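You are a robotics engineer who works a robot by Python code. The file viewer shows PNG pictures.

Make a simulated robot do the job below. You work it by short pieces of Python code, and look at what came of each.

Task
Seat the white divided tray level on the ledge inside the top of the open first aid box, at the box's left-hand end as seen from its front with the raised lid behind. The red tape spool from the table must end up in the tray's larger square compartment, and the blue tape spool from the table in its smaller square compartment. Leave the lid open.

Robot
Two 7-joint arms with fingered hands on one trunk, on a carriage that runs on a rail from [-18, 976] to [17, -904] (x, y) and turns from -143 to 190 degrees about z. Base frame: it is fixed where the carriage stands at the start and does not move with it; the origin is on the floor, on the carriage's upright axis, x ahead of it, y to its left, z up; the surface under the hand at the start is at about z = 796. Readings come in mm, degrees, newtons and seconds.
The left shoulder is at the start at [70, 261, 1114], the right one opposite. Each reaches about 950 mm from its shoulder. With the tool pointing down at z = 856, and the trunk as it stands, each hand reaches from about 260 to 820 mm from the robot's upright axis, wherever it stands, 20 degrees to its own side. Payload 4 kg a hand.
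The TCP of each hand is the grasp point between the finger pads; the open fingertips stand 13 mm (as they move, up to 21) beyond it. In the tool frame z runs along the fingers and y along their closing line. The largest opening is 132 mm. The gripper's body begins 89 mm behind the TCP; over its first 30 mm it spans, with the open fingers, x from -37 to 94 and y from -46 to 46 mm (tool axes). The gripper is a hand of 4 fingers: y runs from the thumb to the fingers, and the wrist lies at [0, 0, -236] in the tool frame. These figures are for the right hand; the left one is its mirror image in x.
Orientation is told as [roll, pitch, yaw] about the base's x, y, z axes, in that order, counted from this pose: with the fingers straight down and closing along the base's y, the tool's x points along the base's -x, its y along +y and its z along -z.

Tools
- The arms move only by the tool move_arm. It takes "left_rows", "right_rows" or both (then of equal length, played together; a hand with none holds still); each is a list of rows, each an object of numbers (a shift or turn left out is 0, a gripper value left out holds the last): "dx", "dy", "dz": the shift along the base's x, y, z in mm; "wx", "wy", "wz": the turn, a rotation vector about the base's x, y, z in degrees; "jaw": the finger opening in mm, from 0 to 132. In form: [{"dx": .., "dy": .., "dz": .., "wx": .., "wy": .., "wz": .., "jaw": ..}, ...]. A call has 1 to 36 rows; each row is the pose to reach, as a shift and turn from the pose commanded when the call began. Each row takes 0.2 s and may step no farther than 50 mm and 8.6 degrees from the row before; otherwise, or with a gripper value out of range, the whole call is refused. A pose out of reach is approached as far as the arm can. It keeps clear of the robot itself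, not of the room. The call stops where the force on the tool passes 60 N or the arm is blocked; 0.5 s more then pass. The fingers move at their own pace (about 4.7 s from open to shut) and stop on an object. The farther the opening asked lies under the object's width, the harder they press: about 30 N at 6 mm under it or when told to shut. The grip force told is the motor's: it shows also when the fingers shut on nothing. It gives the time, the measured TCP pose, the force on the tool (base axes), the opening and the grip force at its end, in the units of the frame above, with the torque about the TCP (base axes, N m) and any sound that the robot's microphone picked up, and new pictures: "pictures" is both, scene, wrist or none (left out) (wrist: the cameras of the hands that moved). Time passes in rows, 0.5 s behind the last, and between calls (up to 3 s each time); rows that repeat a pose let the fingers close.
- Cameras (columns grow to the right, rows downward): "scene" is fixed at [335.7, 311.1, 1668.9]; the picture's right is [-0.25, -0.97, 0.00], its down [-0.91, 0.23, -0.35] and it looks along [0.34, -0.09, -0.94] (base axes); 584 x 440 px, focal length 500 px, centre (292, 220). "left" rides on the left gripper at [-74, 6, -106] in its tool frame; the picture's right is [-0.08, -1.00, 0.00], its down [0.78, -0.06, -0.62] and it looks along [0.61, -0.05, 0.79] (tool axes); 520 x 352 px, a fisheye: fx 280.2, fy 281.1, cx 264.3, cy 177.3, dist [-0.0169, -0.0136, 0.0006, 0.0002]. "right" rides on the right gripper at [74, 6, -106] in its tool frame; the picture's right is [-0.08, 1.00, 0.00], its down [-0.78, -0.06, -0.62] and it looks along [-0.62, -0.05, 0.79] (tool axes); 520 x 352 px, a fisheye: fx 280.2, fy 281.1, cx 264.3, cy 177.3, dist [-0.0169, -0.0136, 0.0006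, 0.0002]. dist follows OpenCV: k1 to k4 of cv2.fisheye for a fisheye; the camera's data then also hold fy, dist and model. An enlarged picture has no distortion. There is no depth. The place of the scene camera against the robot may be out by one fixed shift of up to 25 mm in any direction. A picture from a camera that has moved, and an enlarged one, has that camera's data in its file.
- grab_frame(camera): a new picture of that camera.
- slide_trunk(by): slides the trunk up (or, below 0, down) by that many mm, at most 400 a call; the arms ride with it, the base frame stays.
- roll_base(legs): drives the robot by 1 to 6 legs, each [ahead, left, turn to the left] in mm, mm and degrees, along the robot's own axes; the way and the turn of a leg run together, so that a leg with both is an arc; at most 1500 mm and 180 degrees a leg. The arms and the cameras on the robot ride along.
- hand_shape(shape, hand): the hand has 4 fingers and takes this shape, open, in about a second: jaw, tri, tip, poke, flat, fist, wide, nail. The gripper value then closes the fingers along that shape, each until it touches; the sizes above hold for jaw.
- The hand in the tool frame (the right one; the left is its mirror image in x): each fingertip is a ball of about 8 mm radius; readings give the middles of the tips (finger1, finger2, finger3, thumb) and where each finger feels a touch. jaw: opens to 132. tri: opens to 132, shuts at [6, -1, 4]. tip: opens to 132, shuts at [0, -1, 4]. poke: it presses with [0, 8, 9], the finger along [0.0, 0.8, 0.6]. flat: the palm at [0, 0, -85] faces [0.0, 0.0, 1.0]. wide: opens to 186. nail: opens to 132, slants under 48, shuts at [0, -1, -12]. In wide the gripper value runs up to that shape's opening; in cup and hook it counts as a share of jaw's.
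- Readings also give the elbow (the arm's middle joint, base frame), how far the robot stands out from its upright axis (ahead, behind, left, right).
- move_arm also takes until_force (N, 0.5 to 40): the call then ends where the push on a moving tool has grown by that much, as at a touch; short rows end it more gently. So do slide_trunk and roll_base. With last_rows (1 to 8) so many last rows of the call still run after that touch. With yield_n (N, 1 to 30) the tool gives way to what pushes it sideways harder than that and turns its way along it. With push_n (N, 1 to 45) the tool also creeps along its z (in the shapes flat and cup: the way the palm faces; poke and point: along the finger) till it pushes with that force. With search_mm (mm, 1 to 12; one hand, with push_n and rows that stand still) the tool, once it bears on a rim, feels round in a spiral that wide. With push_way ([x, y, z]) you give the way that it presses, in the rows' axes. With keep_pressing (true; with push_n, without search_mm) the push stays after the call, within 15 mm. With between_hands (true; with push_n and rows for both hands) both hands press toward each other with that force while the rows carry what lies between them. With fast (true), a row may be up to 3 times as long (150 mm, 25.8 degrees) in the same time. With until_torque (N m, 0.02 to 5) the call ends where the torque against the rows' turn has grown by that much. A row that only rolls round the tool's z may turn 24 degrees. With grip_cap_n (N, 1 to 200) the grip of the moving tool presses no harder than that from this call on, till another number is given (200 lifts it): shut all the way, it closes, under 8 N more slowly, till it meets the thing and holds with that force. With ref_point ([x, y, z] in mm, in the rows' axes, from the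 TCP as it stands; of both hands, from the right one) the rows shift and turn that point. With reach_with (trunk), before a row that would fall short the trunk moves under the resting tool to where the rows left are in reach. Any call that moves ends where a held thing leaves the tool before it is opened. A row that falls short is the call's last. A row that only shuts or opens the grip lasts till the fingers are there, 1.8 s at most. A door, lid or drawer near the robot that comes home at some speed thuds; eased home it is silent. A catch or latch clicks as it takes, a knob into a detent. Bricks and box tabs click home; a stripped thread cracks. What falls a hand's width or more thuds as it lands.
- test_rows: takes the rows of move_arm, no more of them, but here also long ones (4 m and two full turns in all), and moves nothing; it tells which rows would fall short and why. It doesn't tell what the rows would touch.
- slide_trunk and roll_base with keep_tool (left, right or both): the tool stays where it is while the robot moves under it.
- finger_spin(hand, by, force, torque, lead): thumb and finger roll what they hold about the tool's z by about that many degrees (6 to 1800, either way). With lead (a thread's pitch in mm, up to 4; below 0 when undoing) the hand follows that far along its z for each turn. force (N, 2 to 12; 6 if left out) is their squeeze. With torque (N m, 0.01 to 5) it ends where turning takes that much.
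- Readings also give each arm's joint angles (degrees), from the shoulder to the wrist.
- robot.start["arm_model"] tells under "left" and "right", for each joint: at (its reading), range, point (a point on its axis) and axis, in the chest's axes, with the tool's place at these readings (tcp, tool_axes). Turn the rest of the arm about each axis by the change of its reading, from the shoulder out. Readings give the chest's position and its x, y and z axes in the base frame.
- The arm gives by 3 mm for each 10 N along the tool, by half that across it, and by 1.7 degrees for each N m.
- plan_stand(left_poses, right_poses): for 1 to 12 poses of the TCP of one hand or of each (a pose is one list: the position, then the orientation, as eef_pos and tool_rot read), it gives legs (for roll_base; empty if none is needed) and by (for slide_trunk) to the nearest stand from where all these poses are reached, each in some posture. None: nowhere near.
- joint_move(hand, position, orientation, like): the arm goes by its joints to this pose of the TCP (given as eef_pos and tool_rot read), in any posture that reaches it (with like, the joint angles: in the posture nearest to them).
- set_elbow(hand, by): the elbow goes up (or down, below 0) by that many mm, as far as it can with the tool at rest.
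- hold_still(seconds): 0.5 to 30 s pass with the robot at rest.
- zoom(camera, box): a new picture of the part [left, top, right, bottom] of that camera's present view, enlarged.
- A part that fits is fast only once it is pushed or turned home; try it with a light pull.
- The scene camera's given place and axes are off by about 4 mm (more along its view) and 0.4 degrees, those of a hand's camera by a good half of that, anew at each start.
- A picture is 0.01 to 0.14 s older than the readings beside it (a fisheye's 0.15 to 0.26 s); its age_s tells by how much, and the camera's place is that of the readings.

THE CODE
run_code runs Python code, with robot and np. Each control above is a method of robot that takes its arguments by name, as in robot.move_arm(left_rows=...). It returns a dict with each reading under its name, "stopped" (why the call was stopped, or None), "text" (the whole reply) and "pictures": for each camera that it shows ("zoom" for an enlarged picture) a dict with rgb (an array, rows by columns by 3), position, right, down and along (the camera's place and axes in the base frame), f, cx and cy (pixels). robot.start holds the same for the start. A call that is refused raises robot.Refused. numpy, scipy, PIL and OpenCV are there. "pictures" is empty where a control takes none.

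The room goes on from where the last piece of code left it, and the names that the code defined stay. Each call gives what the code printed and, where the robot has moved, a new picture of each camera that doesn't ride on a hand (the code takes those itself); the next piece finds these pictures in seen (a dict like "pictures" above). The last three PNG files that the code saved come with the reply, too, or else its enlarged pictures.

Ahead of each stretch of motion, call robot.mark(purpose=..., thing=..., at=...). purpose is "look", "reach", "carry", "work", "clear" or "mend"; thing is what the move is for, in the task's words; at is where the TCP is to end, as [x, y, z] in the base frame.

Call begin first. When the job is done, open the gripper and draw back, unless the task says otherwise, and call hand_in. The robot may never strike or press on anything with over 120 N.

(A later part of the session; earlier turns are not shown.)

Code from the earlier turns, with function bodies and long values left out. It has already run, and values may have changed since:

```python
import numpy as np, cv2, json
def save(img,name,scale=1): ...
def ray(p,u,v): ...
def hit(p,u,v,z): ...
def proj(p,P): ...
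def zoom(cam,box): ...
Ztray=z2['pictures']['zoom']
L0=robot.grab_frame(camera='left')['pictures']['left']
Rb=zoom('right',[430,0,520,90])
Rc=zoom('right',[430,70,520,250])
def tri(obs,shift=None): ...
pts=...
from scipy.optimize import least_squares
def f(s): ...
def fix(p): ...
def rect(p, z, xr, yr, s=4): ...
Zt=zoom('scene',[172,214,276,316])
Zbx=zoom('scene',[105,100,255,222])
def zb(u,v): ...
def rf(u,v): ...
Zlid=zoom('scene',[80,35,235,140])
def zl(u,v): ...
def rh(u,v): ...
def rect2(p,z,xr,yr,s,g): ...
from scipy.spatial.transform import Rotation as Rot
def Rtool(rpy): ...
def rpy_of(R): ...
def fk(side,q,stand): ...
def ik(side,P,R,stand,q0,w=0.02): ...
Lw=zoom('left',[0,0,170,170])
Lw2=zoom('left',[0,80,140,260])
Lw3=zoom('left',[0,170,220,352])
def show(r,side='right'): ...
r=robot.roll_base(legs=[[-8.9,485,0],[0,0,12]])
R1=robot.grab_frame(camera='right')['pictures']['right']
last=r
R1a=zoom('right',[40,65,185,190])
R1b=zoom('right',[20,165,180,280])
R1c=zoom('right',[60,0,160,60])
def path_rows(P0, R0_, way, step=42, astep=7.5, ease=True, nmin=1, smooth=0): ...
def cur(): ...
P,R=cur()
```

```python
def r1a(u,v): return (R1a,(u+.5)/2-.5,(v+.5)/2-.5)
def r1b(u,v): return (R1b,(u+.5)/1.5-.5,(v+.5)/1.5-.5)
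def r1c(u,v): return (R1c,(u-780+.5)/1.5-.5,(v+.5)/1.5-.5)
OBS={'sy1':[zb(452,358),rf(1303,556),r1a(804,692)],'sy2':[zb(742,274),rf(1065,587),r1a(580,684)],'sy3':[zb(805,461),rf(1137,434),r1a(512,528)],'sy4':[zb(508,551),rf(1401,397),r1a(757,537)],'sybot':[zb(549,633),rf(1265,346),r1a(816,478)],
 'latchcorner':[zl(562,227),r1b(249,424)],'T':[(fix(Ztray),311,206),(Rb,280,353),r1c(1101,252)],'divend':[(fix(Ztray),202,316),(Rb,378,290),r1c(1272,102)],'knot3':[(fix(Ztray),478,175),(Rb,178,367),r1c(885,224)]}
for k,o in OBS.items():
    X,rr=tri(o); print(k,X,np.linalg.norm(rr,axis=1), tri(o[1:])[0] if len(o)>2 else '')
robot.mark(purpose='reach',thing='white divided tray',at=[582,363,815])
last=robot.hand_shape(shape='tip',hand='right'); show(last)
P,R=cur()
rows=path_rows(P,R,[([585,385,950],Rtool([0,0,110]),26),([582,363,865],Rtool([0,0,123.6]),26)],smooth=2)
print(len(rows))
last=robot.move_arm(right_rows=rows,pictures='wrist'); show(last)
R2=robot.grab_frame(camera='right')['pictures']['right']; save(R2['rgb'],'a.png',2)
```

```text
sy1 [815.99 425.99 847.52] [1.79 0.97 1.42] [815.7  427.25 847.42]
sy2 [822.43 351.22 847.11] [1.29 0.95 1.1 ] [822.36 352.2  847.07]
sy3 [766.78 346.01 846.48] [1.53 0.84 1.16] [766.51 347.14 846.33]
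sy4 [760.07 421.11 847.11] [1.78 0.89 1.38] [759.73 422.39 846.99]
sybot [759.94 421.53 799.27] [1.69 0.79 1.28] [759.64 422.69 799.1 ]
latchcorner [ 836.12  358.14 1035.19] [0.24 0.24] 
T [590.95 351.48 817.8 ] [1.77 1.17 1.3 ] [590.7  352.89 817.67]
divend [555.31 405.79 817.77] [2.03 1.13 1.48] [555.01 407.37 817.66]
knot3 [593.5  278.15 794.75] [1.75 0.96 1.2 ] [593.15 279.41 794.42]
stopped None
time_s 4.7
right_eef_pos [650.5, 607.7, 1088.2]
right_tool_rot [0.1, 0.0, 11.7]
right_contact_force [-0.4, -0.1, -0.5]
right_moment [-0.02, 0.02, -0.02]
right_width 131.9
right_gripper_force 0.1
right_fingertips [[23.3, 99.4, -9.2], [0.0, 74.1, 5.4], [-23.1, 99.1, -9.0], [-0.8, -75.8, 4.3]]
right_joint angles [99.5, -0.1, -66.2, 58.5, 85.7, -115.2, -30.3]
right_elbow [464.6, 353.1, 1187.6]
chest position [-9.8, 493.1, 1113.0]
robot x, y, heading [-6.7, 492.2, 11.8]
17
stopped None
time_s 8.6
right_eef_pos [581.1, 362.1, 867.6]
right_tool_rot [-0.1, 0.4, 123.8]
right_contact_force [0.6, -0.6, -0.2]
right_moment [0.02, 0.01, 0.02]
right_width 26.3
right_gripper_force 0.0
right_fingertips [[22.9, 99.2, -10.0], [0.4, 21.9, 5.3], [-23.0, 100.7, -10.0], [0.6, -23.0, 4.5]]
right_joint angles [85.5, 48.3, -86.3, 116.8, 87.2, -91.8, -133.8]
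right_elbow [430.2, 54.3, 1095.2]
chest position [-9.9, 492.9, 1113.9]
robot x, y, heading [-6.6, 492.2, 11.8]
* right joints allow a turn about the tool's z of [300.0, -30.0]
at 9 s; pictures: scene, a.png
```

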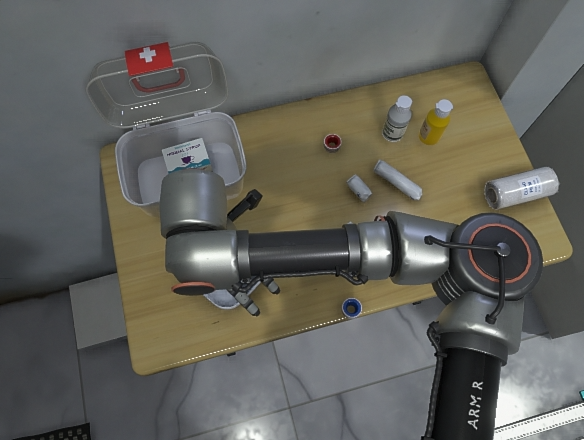

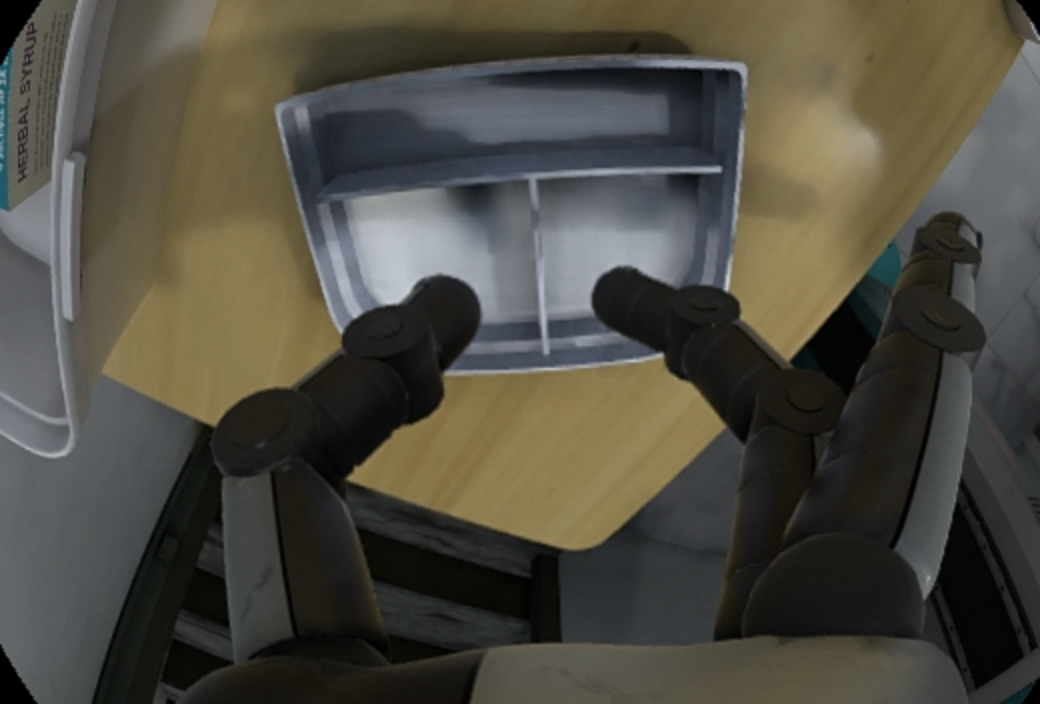

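```python
R2a=zoom('right',[125,15,385,200]); R2b=zoom('right',[90,110,440,300]); POSE2=cur()
save(R2a['rgb'],'a.png',2)
def to_tool_plane(p,u,v,x,pose):
    o,d=ray(p,u,v); P,R=pose; o=R.T@(o-P); d=R.T@d
    return o+d*(x-o[0])/d[0]
for n,u,v,x in [('f tip',622,296,0),('f dip',703,305,10),('f pip',805,398,11),('t tip',443,312,0),('t dip',379,328,11),('t pip',262,427,12),('u dip',945,242,33),('u pip',937,315,34)]:
    print(n,to_tool_plane(R2,(u+.5)/2-.5,(v+.5)/2-.5,x,POSE2))
save(rect(R2a,818,(500,690),(260,450),5),'b.png')
```

```text
f tip [ 0.   22.42 11.05]
f dip [10.   36.66 -9.58]
f pip [ 11.    47.53 -40.53]
t tip [  0.   -21.53   9.04]
t dip [ 11.   -30.69 -12.02]
t pip [ 12.   -46.69 -41.23]
u dip [ 33.    82.61 -24.9 ]
u pip [ 34.    61.21 -49.96]
at 9 s; pictures: a.png, b.png
```

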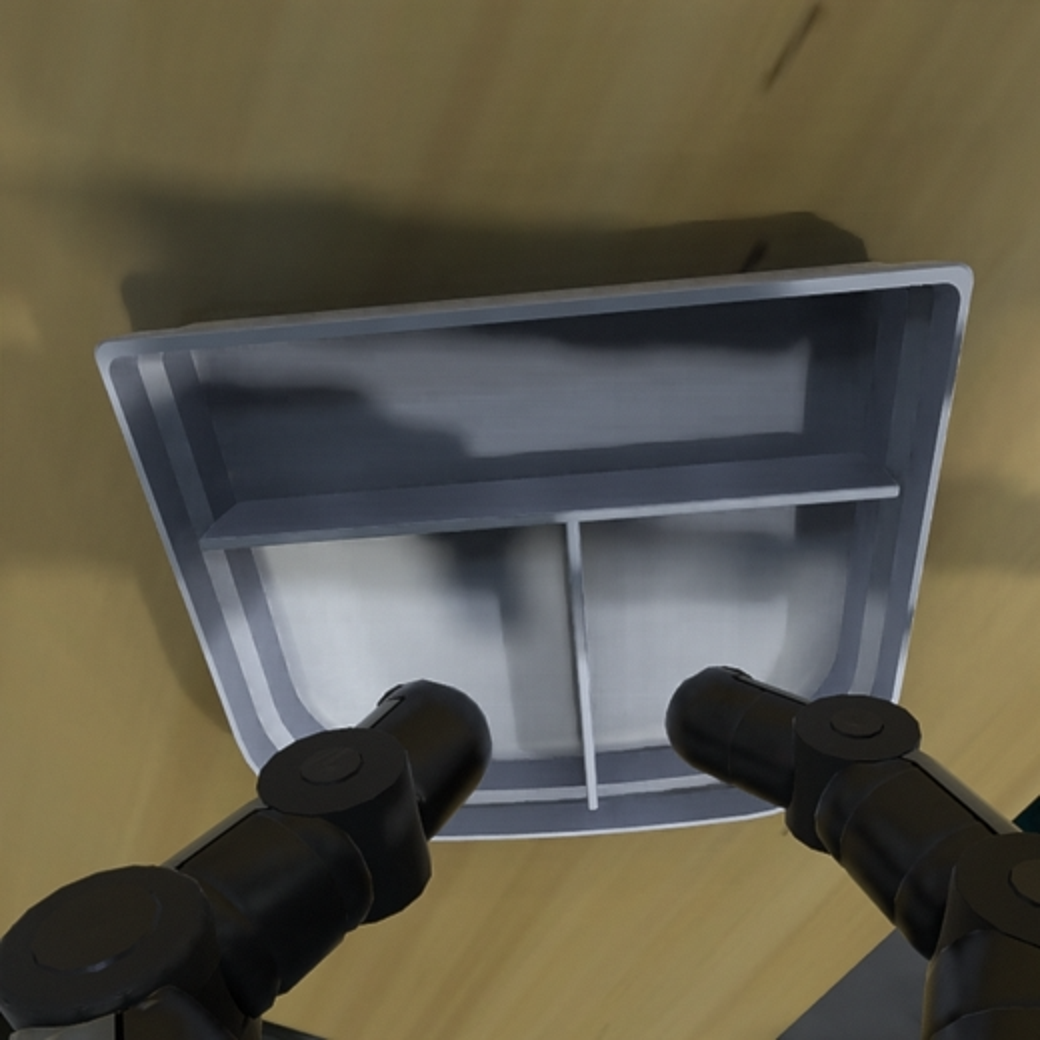

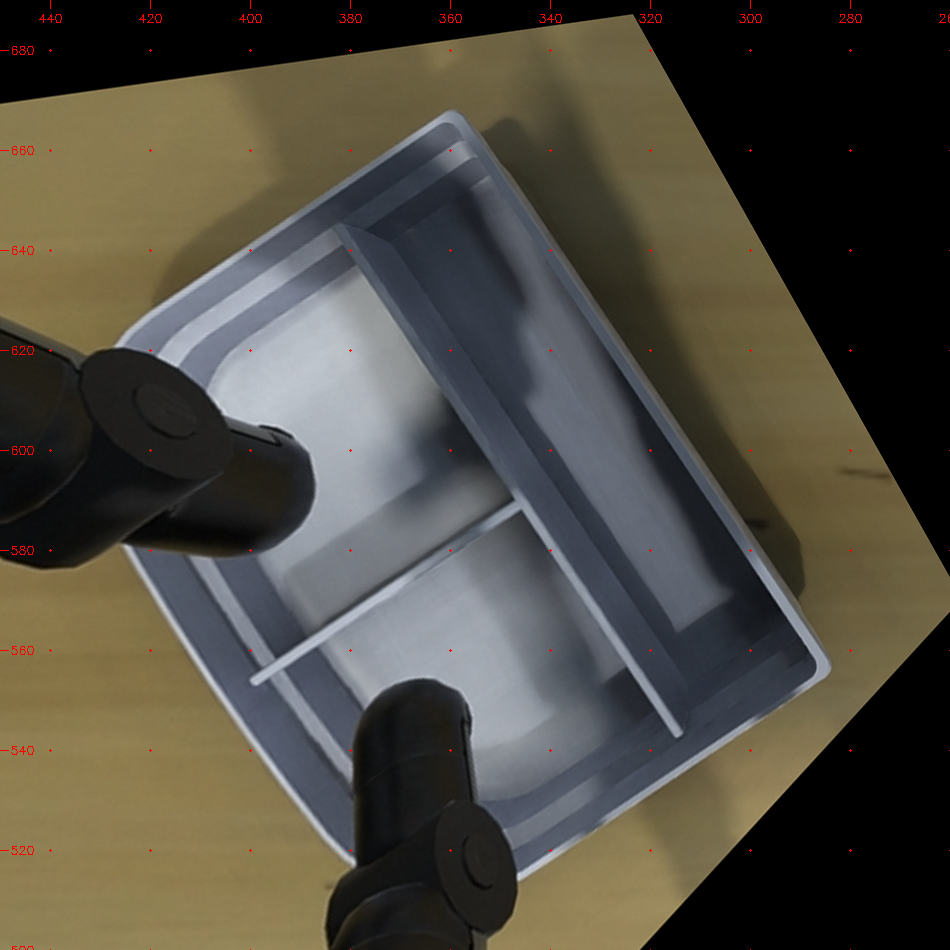

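```python
Ft=zoom('right',[285,120,345,175]); Tt=zoom('right',[192,125,252,185])
def sph_outline(p,C,r):
    o=np.array(p['position']); d=C-o; L=np.linalg.norm(d); d/=L
    a=np.cross(d,[0.3,0.2,1]); a/=np.linalg.norm(a); b=np.cross(d,a); s=r/L
    t=np.linspace(0,2*np.pi,60)
    return proj(p,o+100*(d*np.sqrt(1-s*s)+s*(np.outer(np.cos(t),a)+np.outer(np.sin(t),b))))
def up(p,s): return cv2.resize(np.ascontiguousarray(p['rgb']).astype(np.uint8),None,fx=s,fy=s,interpolation=cv2.INTER_CUBIC)
def dots(im,uv,s,col=(255,0,0),r=1):
    for u,v in uv:
        if abs(u)<5000 and abs(v)<5000: cv2.circle(im,(int(round((u+.5)*s-.5)),int(round((v+.5)*s-.5))),r,col,-1)
P,R=POSE2
a=up(Ft,1.5); dots(a,sph_outline(Ft,P+R@np.array([0,21.6,5.2]),8),1.5)
b=up(Tt,1.5); dots(b,sph_outline(Tt,P+R@np.array([0,-23.2,4.2]),9),1.5)
save(np.hstack([b,a]),'a.png')
R2c=zoom('right',[0,0,110,240]); save(R2c['rgb'],'b.png',2)
```

```text
at 9 s; pictures: a.png, b.png
```

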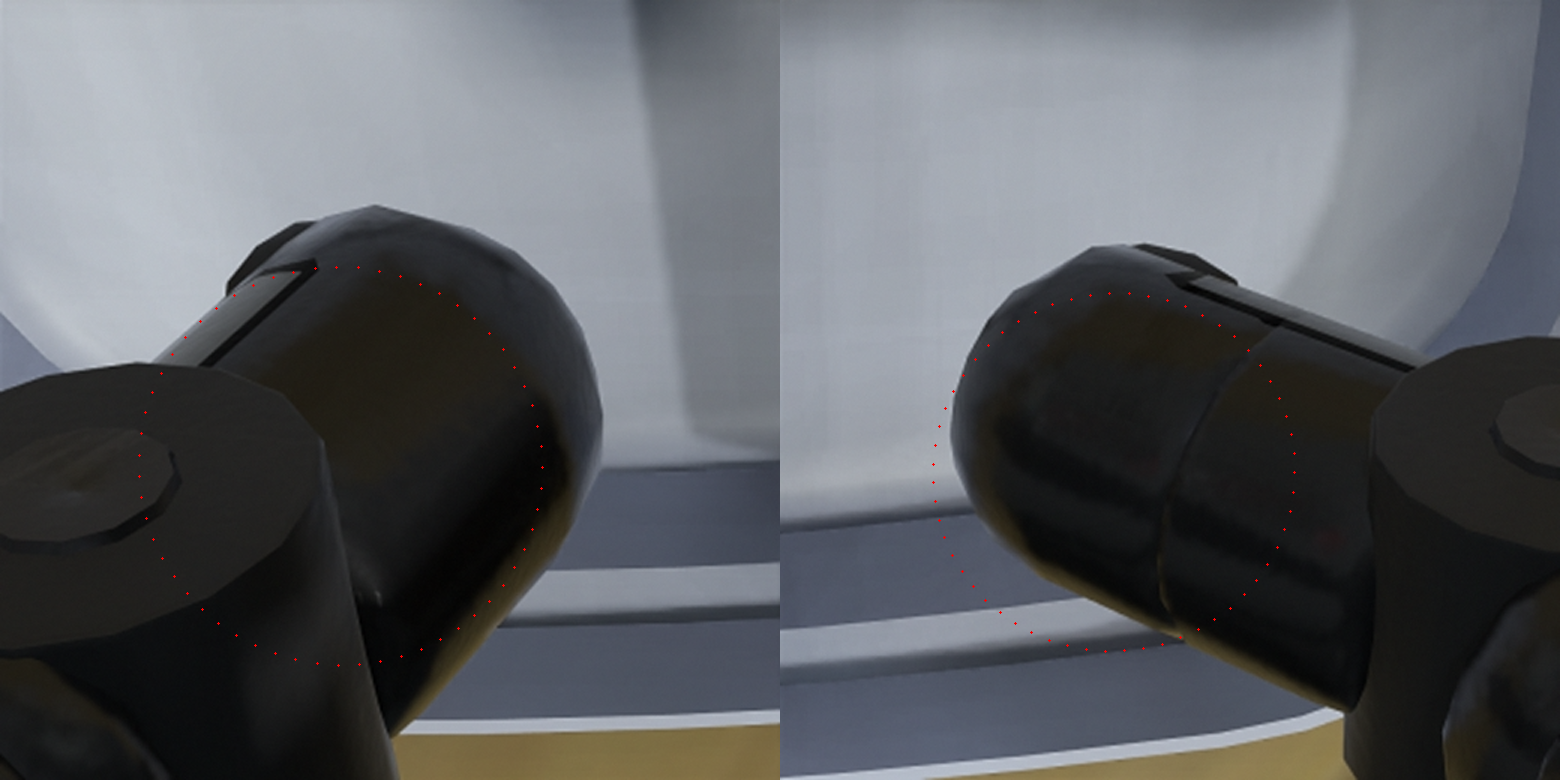

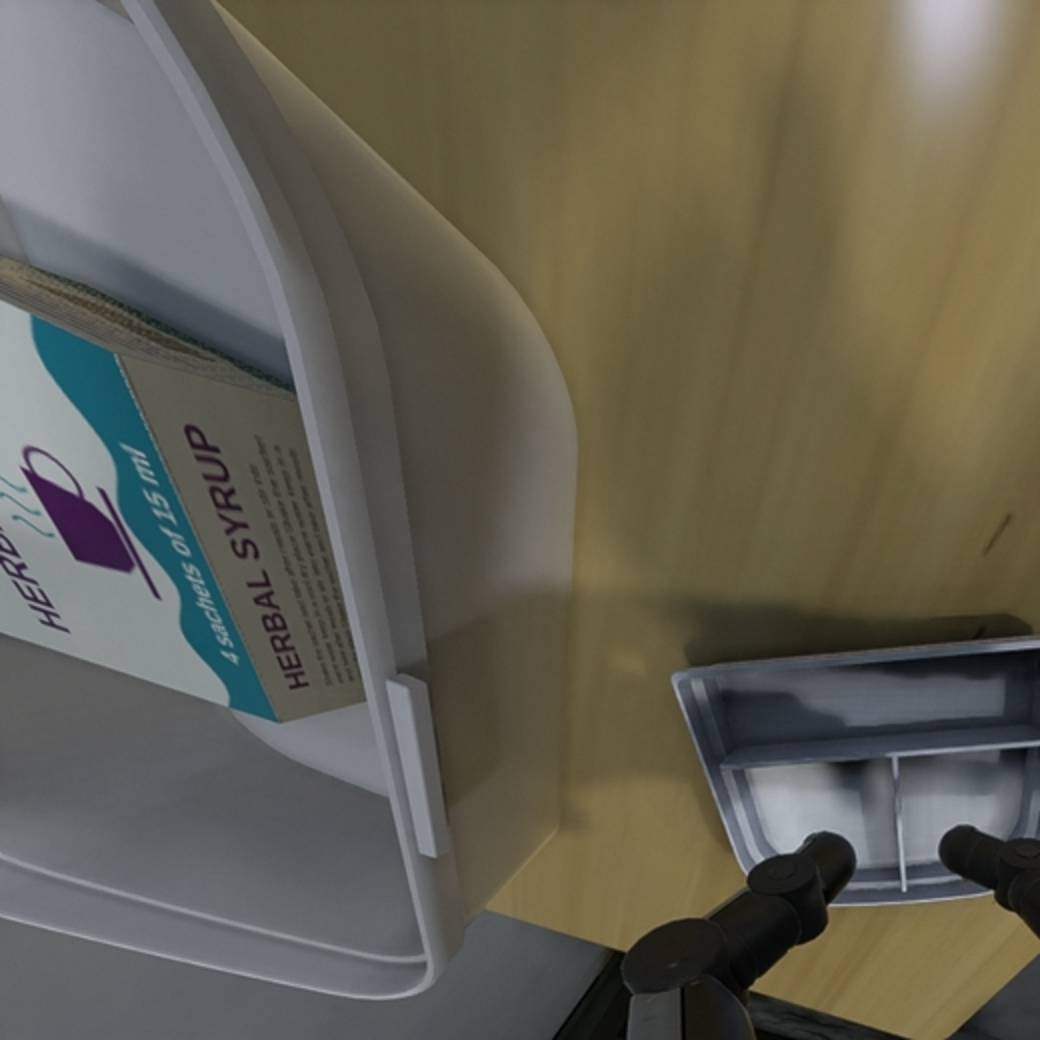

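```python
def sc(p,u,v,s,off=0): return (p,(u-off+.5)/s-.5,(v+.5)/s-.5)
OB={'sy1':[sc(Zbx,452,358,2),rf(1303,556),r1a(804,692)],'sy2':[sc(Zbx,742,274,2),rf(1065,587),r1a(580,684)],
'sy3':[sc(Zbx,805,461,2),rf(1137,434),r1a(512,528),sc(R2c,115,353,2)],'sy4':[sc(Zbx,508,551,2),rf(1401,397),r1a(757,537),sc(R2c,279,722,2)],'sybot':[sc(Zbx,549,633,2),rf(1265,346),r1a(816,478)],
 'latchcorner':[sc(Zlid,562,227,1.6),r1b(249,424)],'T':[(Ztray,311,206),(Rb,280,353),r1c(1101,252),sc(R2a,572,516,2)],'divend':[(Ztray,202,316),(Rb,378,290),r1c(1272,102),sc(R2a,593,808,2)],'knot3':[(Ztray,478,175),(Rb,178,367),r1c(885,224),sc(R2a,793,46,2)],
 'blue':pts['blue'],'knot1':pts['knot1'],'knot2':pts['knot2'],'red':pts['red'],'ycap':pts['ycap'],'hinge':[sc(Zbx,302,192,2),rf(1420,688)],
 'pivL':[sc(Zlid,348,298,1.6),rh(718,476)],'pivR':[sc(Zlid,586,247,1.6),rh(410,494)]}
KN=[(sc(Ft,347,420,1.5),POSE2[0]+POSE2[1]@np.array([0,21.9,5.2])),(sc(Tt,398,412,1.5),POSE2[0]+POSE2[1]@np.array([0,-22.6,4.2]))]
def adj(p,t,w):
    A=np.stack([p['right'],p['down'],p['along']],1); A2=A@Rot.from_rotvec(np.radians(w)).as_matrix()
    q=dict(p); q['position']=np.array(p['position'])+A@t; q['right'],q['down'],q['along']=A2.T; return q
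def kind(p): return 0 if p['position'][2]>1600 else (2 if np.allclose(p['position'],L0['position']) else 1)
def bundle():
    keys=sorted({tuple(np.round(o[0]['position'],0)) for v in OB.values() for o in v if kind(o[0])==1})
    def C(p,x,pose=True):
        k=kind(p); t=x[6*k:6*k+3].copy(); w=x[6*k+3:6*k+6].copy()
        if k==1 and pose:
            i=keys.index(tuple(np.round(p['position'],0))); t+=x[18+6*i:21+6*i]; w+=x[21+6*i:24+6*i]
        return adj(p,t,w)
    def f(x,out=False):
        res=[];X={}
        for k,o in OB.items():
            oo=[(C(p,x),u,v) for p,u,v in o]
            A=np.zeros((3,3));b=np.zeros(3);rs=[];X0=tri(oo)[0]
            for p,u,v in oo:
                o_,d=ray(p,u,v); s=0.15+0.0004*np.linalg.norm(X0-o_); M=np.eye(3)-np.outer(d,d); A+=M/s**2;b+=M@o_/s**2; rs.append((o_,M,s))
            X[k]=np.linalg.solve(A,b); res+= [M@(X[k]-o_)/s for o_,M,s in rs]
            if out: print(k,X[k],[round(float(np.linalg.norm(M@(X[k]-o_))),2) for o_,M,s in rs])
        for (p,u,v),Pk in KN:
            o_,d=ray(C(p,x,False),u,v); res.append((np.eye(3)-np.outer(d,d))@(Pk-o_)/0.6)
        res.append(x/np.r_[[20]*3,[.4]*3,[2.5]*3,[.25]*3,[2.5]*3,[.25]*3,([.5]*3+[.08]*3)*len(keys)])
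        return X if out else np.concatenate(res)
    s=least_squares(f,np.zeros(18+6*len(keys))); print(s.x.reshape(-1,6),s.cost); return s.x,f(s.x,True)
CX,PX=bundle()
def cal(p):
    k=kind(p); return adj(p,CX[6*k:6*k+3],CX[6*k+3:6*k+6])
```

```text
[[ 1.06  5.11 17.66  0.07  0.45 -0.26]
 [-1.18  2.02 -3.86 -0.22 -0.22 -0.11]
 [ 1.31  1.38  0.22 -0.04 -0.    0.15]
 [-0.04 -0.26 -0.14  0.1   0.04 -0.06]
 [-0.22 -0.19  0.14 -0.07  0.01 -0.09]
 [-0.53  0.24 -0.13 -0.03 -0.12  0.13]] 21.571111618173035
sy1 [816.45 423.66 850.79] [0.09, 0.0, 0.04]
sy2 [822.86 348.61 851.08] [0.61, 0.24, 0.13]
sy3 [766.99 343.63 850.29] [0.18, 0.39, 0.28, 0.23]
sy4 [760.31 418.8  850.34] [0.13, 0.29, 0.05, 0.14]
sybot [760.47 418.8  802.12] [0.13, 0.07, 0.01]
latchcorner [ 833.32  358.64 1042.71] [0.04, 0.02]
T [591.31 348.02 820.19] [0.43, 0.85, 0.22, 0.38]
divend [555.12 402.95 820.02] [0.34, 0.31, 0.27, 0.2]
knot3 [593.74 274.91 798.14] [0.32, 0.08, 0.19, 0.04]
blue [464.03 165.6  815.78] [0.09, 0.03, 0.02]
knot1 [511.97 216.22 798.28] [0.2, 0.13, 0.22]
knot2 [511.35 249.   797.62] [0.09, 0.12]
red [777.81 110.95 814.37] [0.08, 0.03]
ycap [752.87 -79.52 903.05] [0.16, 0.05]
hinge [846.98 446.35 888.89] [0.21, 0.12]
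pivL [887.43 425.04 964.68] [0.24, 0.14]
pivR [888.44 359.6  965.08] [0.1, 0.05]
at 9 s; pictures: none, as the robot has not moved
```

```python
def rectF(p,O,A,ar,br,h,s=5,g=10):
    # frame O, axes A (columns a,b,c); picture up=+a, left=+b
    xs=np.arange(ar[1],ar[0],-1/s); ys=np.arange(br[1],br[0],-1/s)
    Y,X=np.meshgrid(ys,xs); P=np.stack([X.ravel(),Y.ravel(),np.full(X.size,h)],1)@A.T+O
    uv=proj(p,P).astype(np.float32)
    im=cv2.remap(np.ascontiguousarray(p['rgb']).astype(np.uint8),uv[:,0].reshape(X.shape),uv[:,1].reshape(X.shape),cv2.INTER_CUBIC)
    for x in range(int(np.ceil(ar[0]/g)*g),int(ar[1]),g):
        v=int(round((ar[1]-x)*s)); cv2.putText(im,str(x),(2,v+4),0,0.4,(255,0,0),1)
        for y in range(int(np.ceil(br[0]/g)*g),int(br[1]),g): cv2.circle(im,(int(round((br[1]-y)*s)),v),1,(255,0,0),-1)
    for y in range(int(np.ceil(br[0]/g)*g),int(br[1]),g): cv2.putText(im,str(y),(int((br[1]-y)*s)-10,12),0,0.4,(255,0,0),1)
    return im
def Rz(a): return Rot.from_euler('z',a,degrees=True).as_matrix()
d=PX['divend']-PX['T']; ty=np.degrees(np.arctan2(d[1],d[0]))-90; print(ty)
TO=PX['T'].copy(); TA=Rz(ty)
save(np.hstack([rectF(cal(q),TO,TA,(-70,80),(-40,80),2.0,5) for q in (Zt,R2a,R1c)]),'a.png')
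save(np.hstack([rectF(cal(q),np.zeros(3),np.eye(3),(690,860),(390,510),887.5,5) for q in (Zbx,R1a,Rc)]),'b.png')
```

```text
33.37919313572449
at 9 s; pictures: a.png, b.png
```

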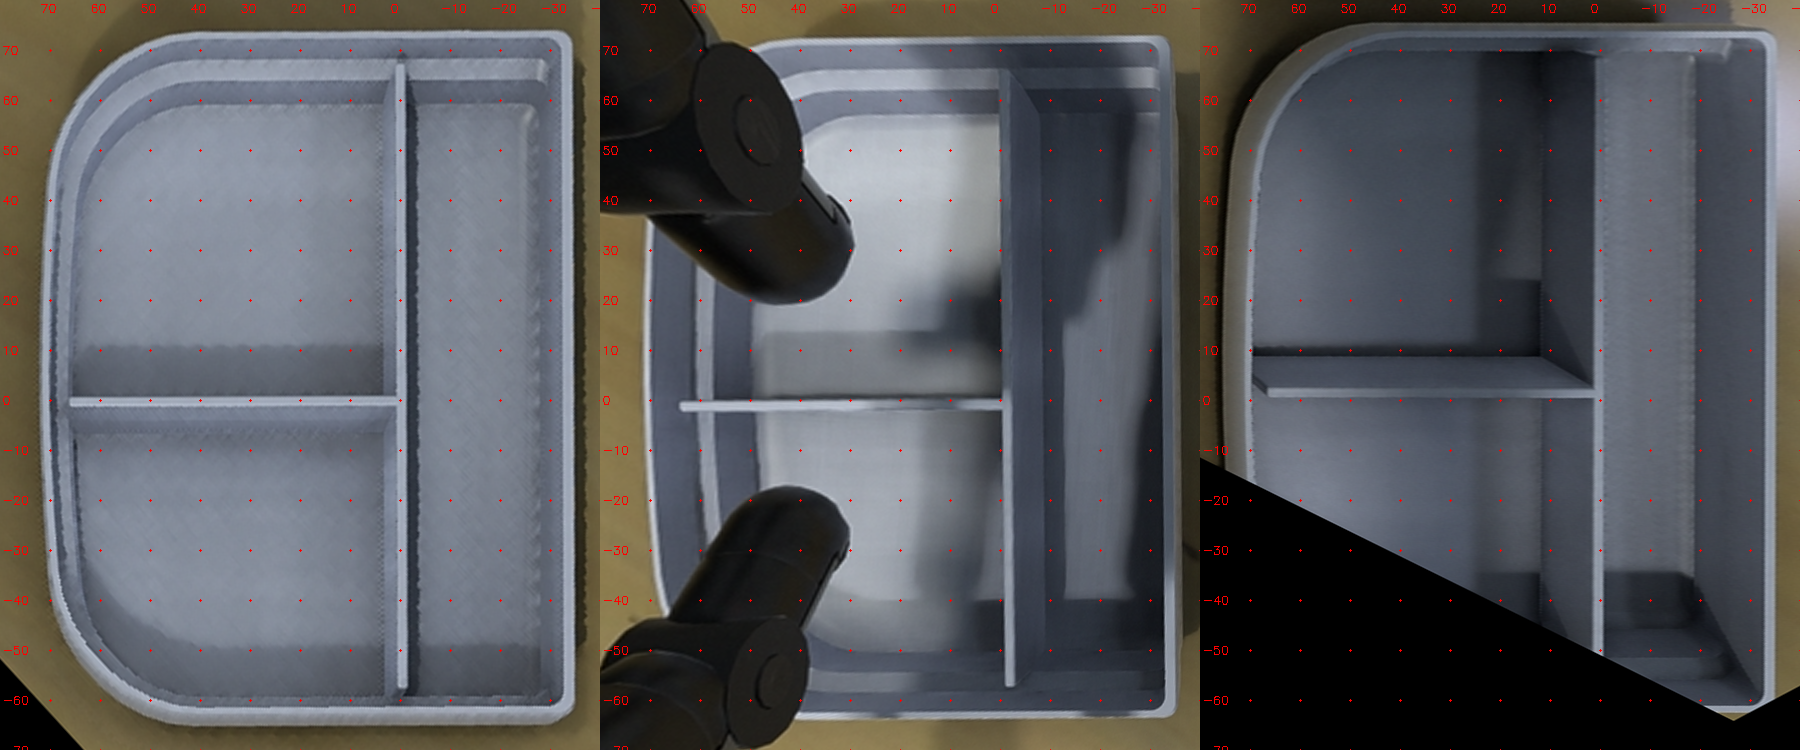

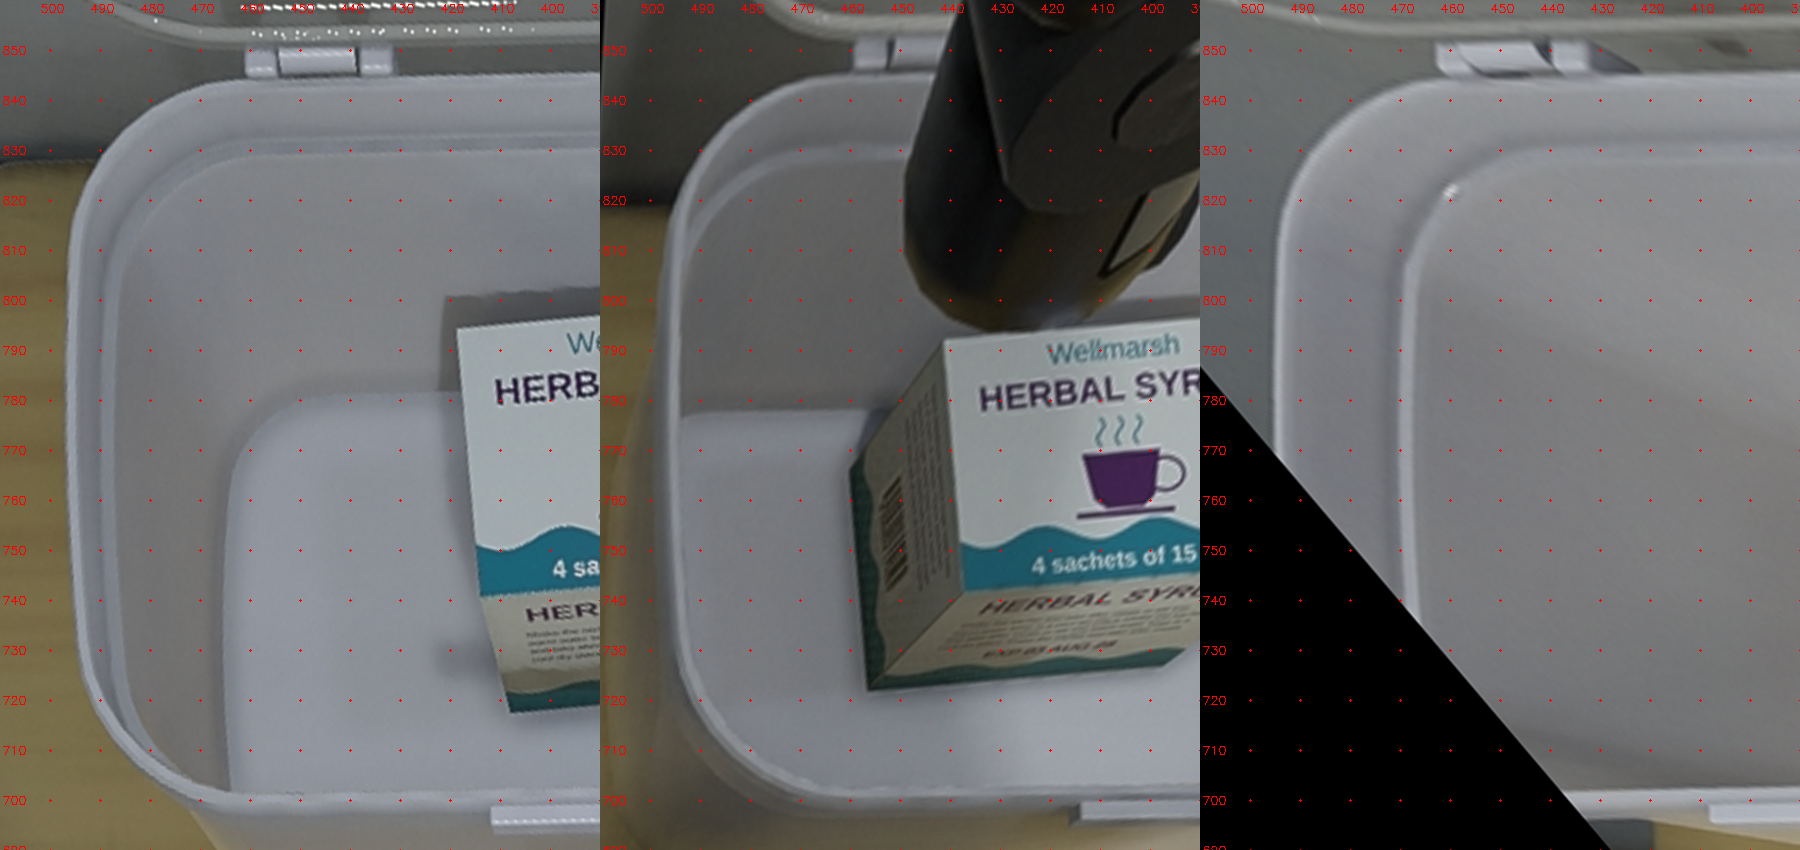

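```python
G=TO+TA@np.array([0,17,0]); G[2]=818.0; print(G)
robot.mark(purpose='reach',thing='white divided tray',at=G.round(1).tolist())
P,R=cur()
rows=path_rows(P,R,[(G,Rtool([0,0,ty+90]),16)],step=14)
last=robot.move_arm(right_rows=rows); show(last)
if last['stopped'] is None and np.linalg.norm(cur()[0]-G)<2.5:
    last=robot.move_arm(right_rows=[{'jaw':0}],grip_cap_n=25); print(last['text'][last['text'].find('right_eef'):])
R3=robot.grab_frame(camera='right')['pictures']['right']; save(R3['rgb'],'a.png',2)
R3a=zoom('right',[70,10,450,290]); POSE3=cur()
save(rectF(cal(R3a),TO,TA,(-70,80),(-40,80),0.3,6),'b.png')
```

```text
[581.96 362.22 818.  ]
stopped None
time_s 10.1
right_eef_pos [583.9, 363.3, 818.6]
right_tool_rot [-0.2, -0.4, 123.0]
right_contact_force [-0.1, 0.1, 0.0]
right_moment [-0.02, 0.0, -0.03]
right_width 16.9
right_gripper_force 0.1
right_fingertips [[22.8, 102.6, -12.0], [0.3, 15.7, 4.7], [-23.6, 102.9, -12.6], [0.4, -17.9, 3.4]]
right_joint angles [80.7, 47.9, -88.2, 115.2, 82.3, -87.6, -134.2]
right_elbow [425.9, 55.5, 1069.3]
chest position [-10.1, 492.7, 1113.9]
robot x, y, heading [-6.7, 492.1, 11.8]
* right joints allow a turn about the tool's z of [310.0, -30.0]
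right_eef_pos: [584.1, 363.2, 818.6]
right_tool_rot: [-0.2, -0.4, 123.0]
right_contact_force: [-0.8, -0.8, -0.2]
right_mean force: [-0.01, -0.14, 0.11]
right_moment: [-0.02, 0.0, 0.02]
right_width: 0.1
right_gripper_force: 24.9
right_shape: tip
right_fingertips: [[23.6, 98.3, -9.0], [0.1, 4.9, 4.8], [-23.3, 99.1, -9.4], [0.2, -8.9, 2.3]]
right_touch: [-, [-1.0, 0.1, 5.0], -, [1.4, -1.4, 3.2]]
right_joint angles: [80.7, 48.0, -88.2, 115.3, 82.3, -87.6, -134.2]
right_elbow: [425.9, 55.5, 1069.3]
right joints allow a turn about the tool's z of: [310.0, -30.0]
trunk travel left (down, up): [-591.0, 349.0]
robot x, y, heading: [-6.7, 492.2, 11.8]
stands out: [612.0, 415.0, 703.0, 1602.0]
chest position: [-9.9, 492.7, 1113.9]
chest axes: [[0.9794, 0.2021, -0.0001], [-0.2021, 0.9794, 0.0], [0.0001, 0.0, 1.0]]
at 11 s; pictures: scene, a.png, b.png
```

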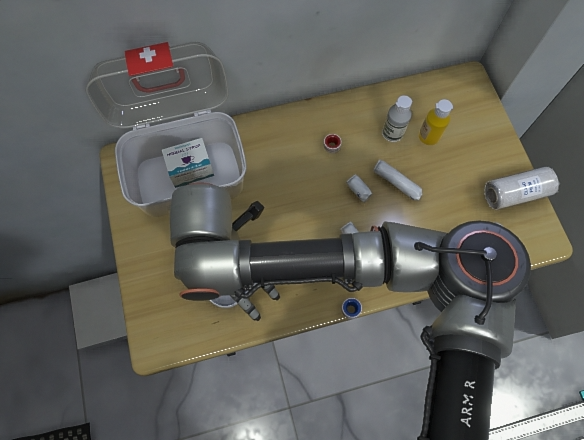

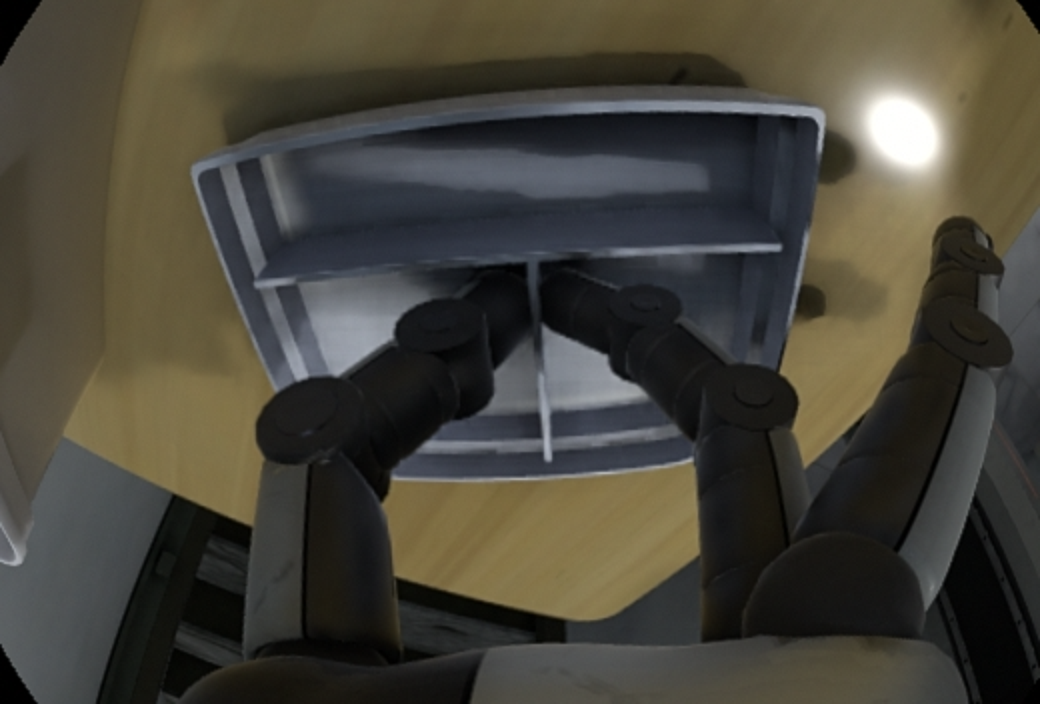

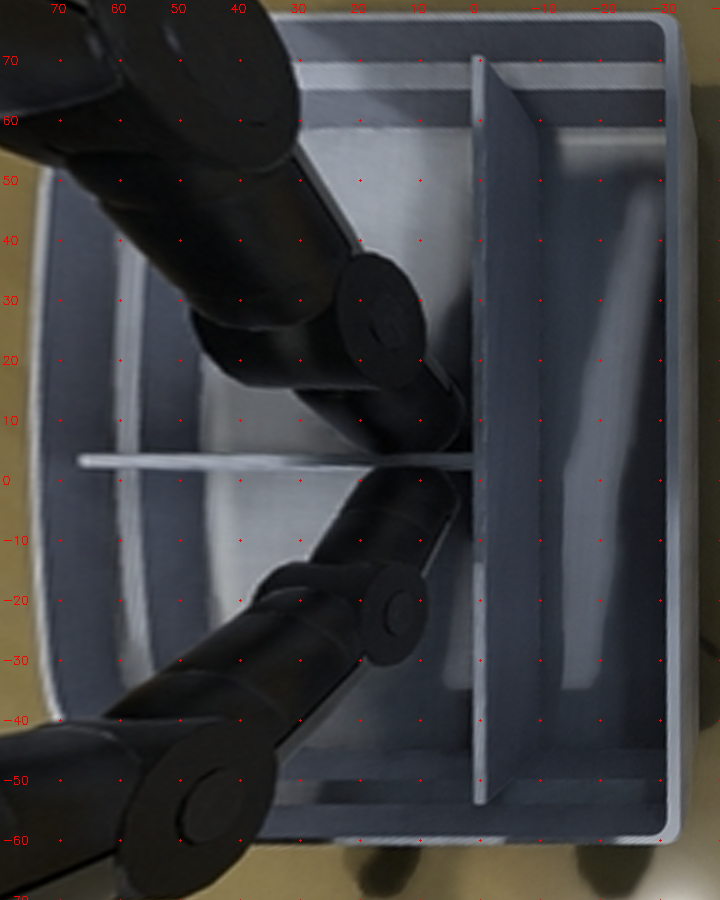

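```python
robot.mark(purpose='carry',thing='white divided tray',at=[766,437,884])
P,R=cur()
rows=path_rows(P,R,[(P+[0,0,70],Rz(-5)@R,None),(P+[22,18,112],Rz(-16)@R,None)],step=18,astep=5,smooth=1)
last=robot.move_arm(right_rows=rows); show(last)
R4=robot.grab_frame(camera='right')['pictures']['right']; save(R4['rgb'],'a.png',2)
R4a=zoom('right',[70,10,450,290]); POSE4=cur()
# tray frame in tool frame at grip
TO3=TO+TA@np.array([3.3,0.3,0.3]); tO=POSE3[1].T@(TO3-POSE3[0]); tA=POSE3[1].T@TA
save(np.hstack([rectF(cal(q),ps[0]+ps[1]@tO,ps[1]@tA,(-70,80),(-40,80),0,6) for q,ps in ((R3a,POSE3),(R4a,POSE4))]),'b.png')
```

```text
stopped None
time_s 13.5
right_eef_pos [605.2, 382.0, 927.2]
right_tool_rot [0.1, -0.4, 107.1]
right_contact_force [0.0, -0.3, -0.8]
right_moment [-0.05, 0.03, 0.0]
right_width 0.1
right_gripper_force 16.4
right_fingertips [[22.5, 77.0, 3.2], [-0.1, 4.1, 4.3], [-23.0, 76.9, 2.7], [0.1, -7.2, 1.8]]
right_joint angles [91.0, 43.8, -83.1, 110.0, 93.6, -96.7, -119.0]
right_elbow [439.5, 80.2, 1122.2]
chest position [-9.9, 492.8, 1114.3]
robot x, y, heading [-6.7, 492.2, 11.8]
* right joints allow a turn about the tool's z of [290.0, -50.0]
* heard thud
at 13 s; pictures: scene, a.png, b.png
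```

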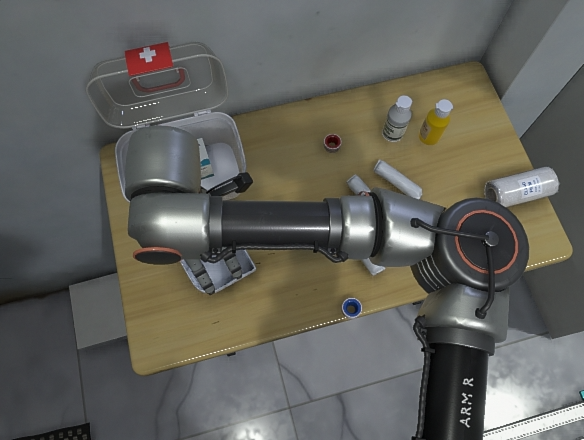

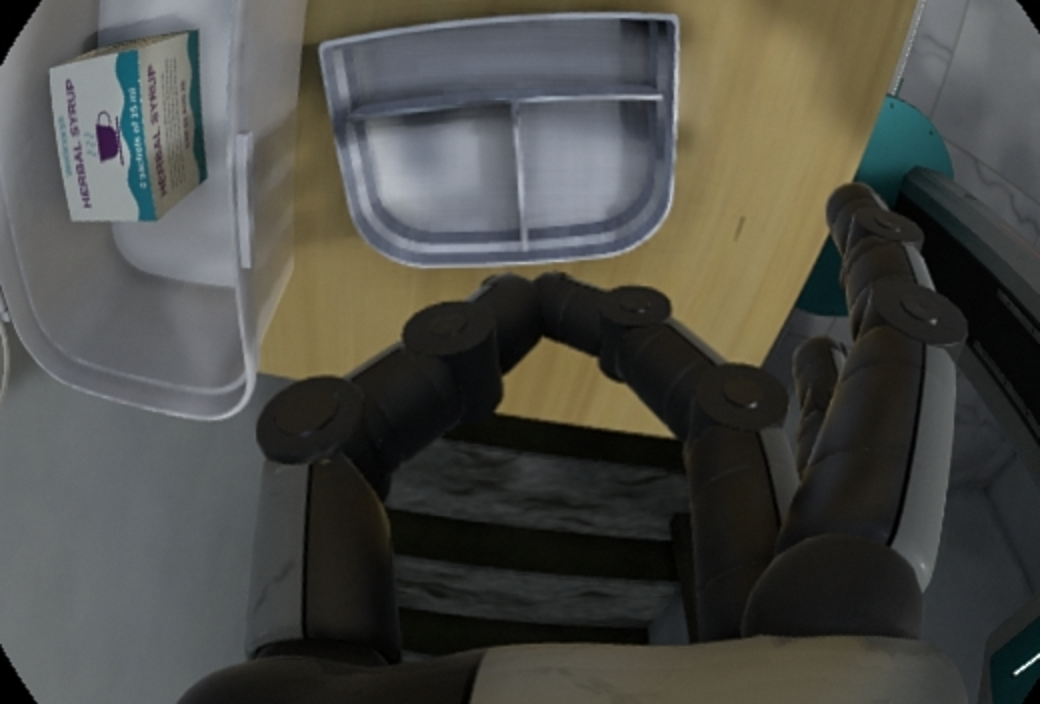

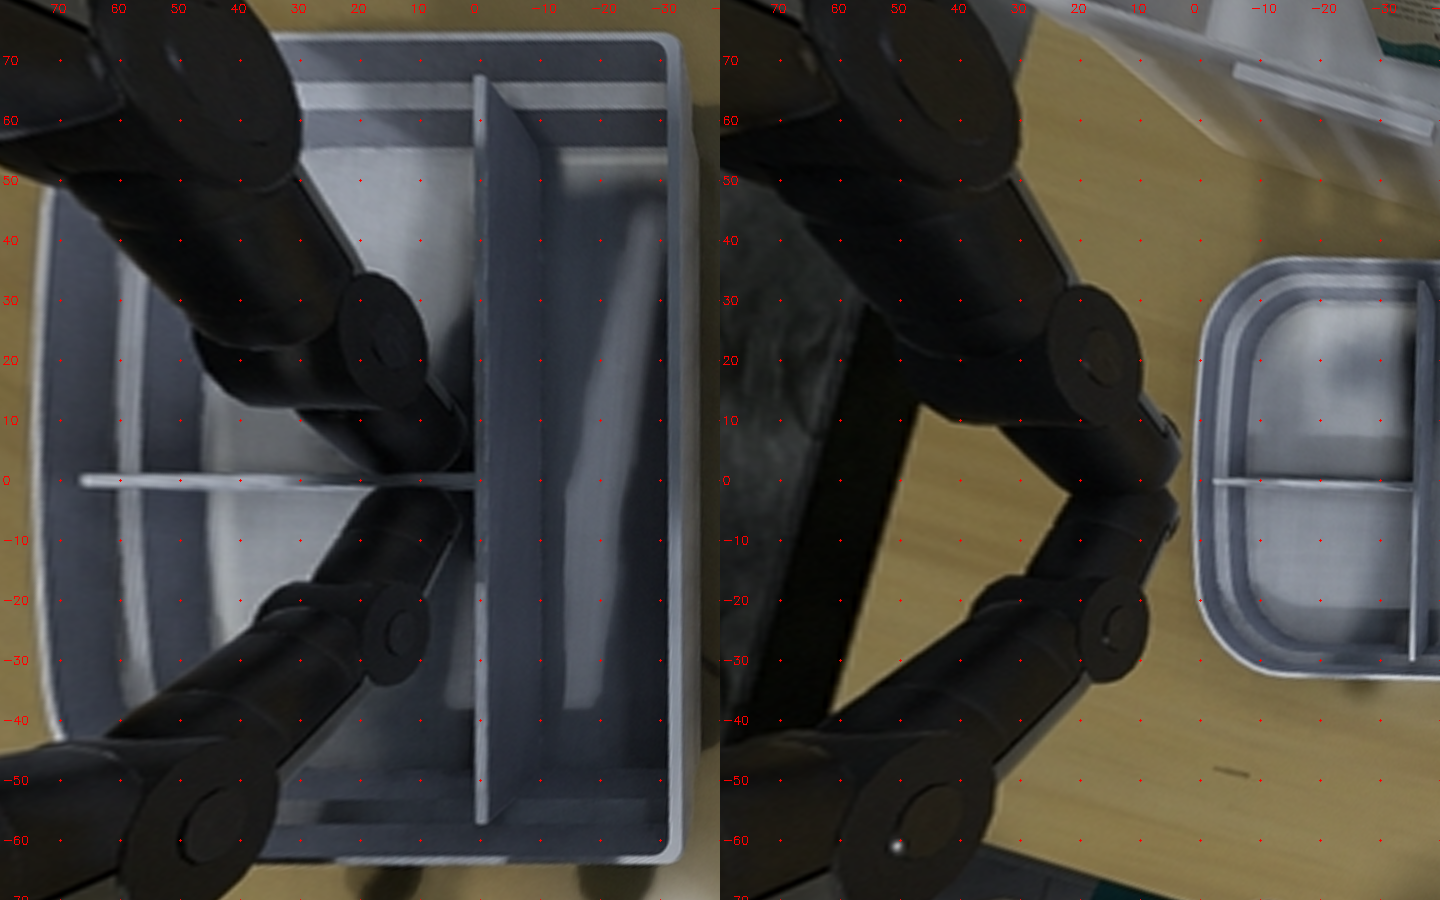

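```python
R4b=zoom('right',[145,0,355,145]); R4c=zoom('right',[0,0,170,220])
q=cal(R4)
T1=hit(q,515/2,101/2,820.2); D1=hit(q,525/2,250/2,820.2); print(T1,D1,np.linalg.norm(D1-T1))
e1=hit(q,352/2,117/2,820.2); e2=hit(q,663/2,96/2,820.2); ty=np.degrees(np.arctan2(*(e1-e2)[[1,0]])); print(ty,np.linalg.norm(e1-e2))
TO=T1; TA=Rz(ty)
save(rectF(cal(R4b),TO,TA,(-70,80),(-40,80),0,6),'a.png')
save(R4c['rgb'],'b.png',2)
for ab in ([73.9,-34],[73.9,45],[66,63]): print(TO+TA@np.r_[ab,0])
```

```text
[618.21 356.79 820.2 ] [600.04 421.2  820.2 ] 66.91819106227966
16.01712158718337 124.24276275748184
[698.62 344.5  820.2 ]
[676.83 420.44 820.2 ]
[664.27 435.56 820.2 ]
at 13 s; pictures: a.png, b.png
```

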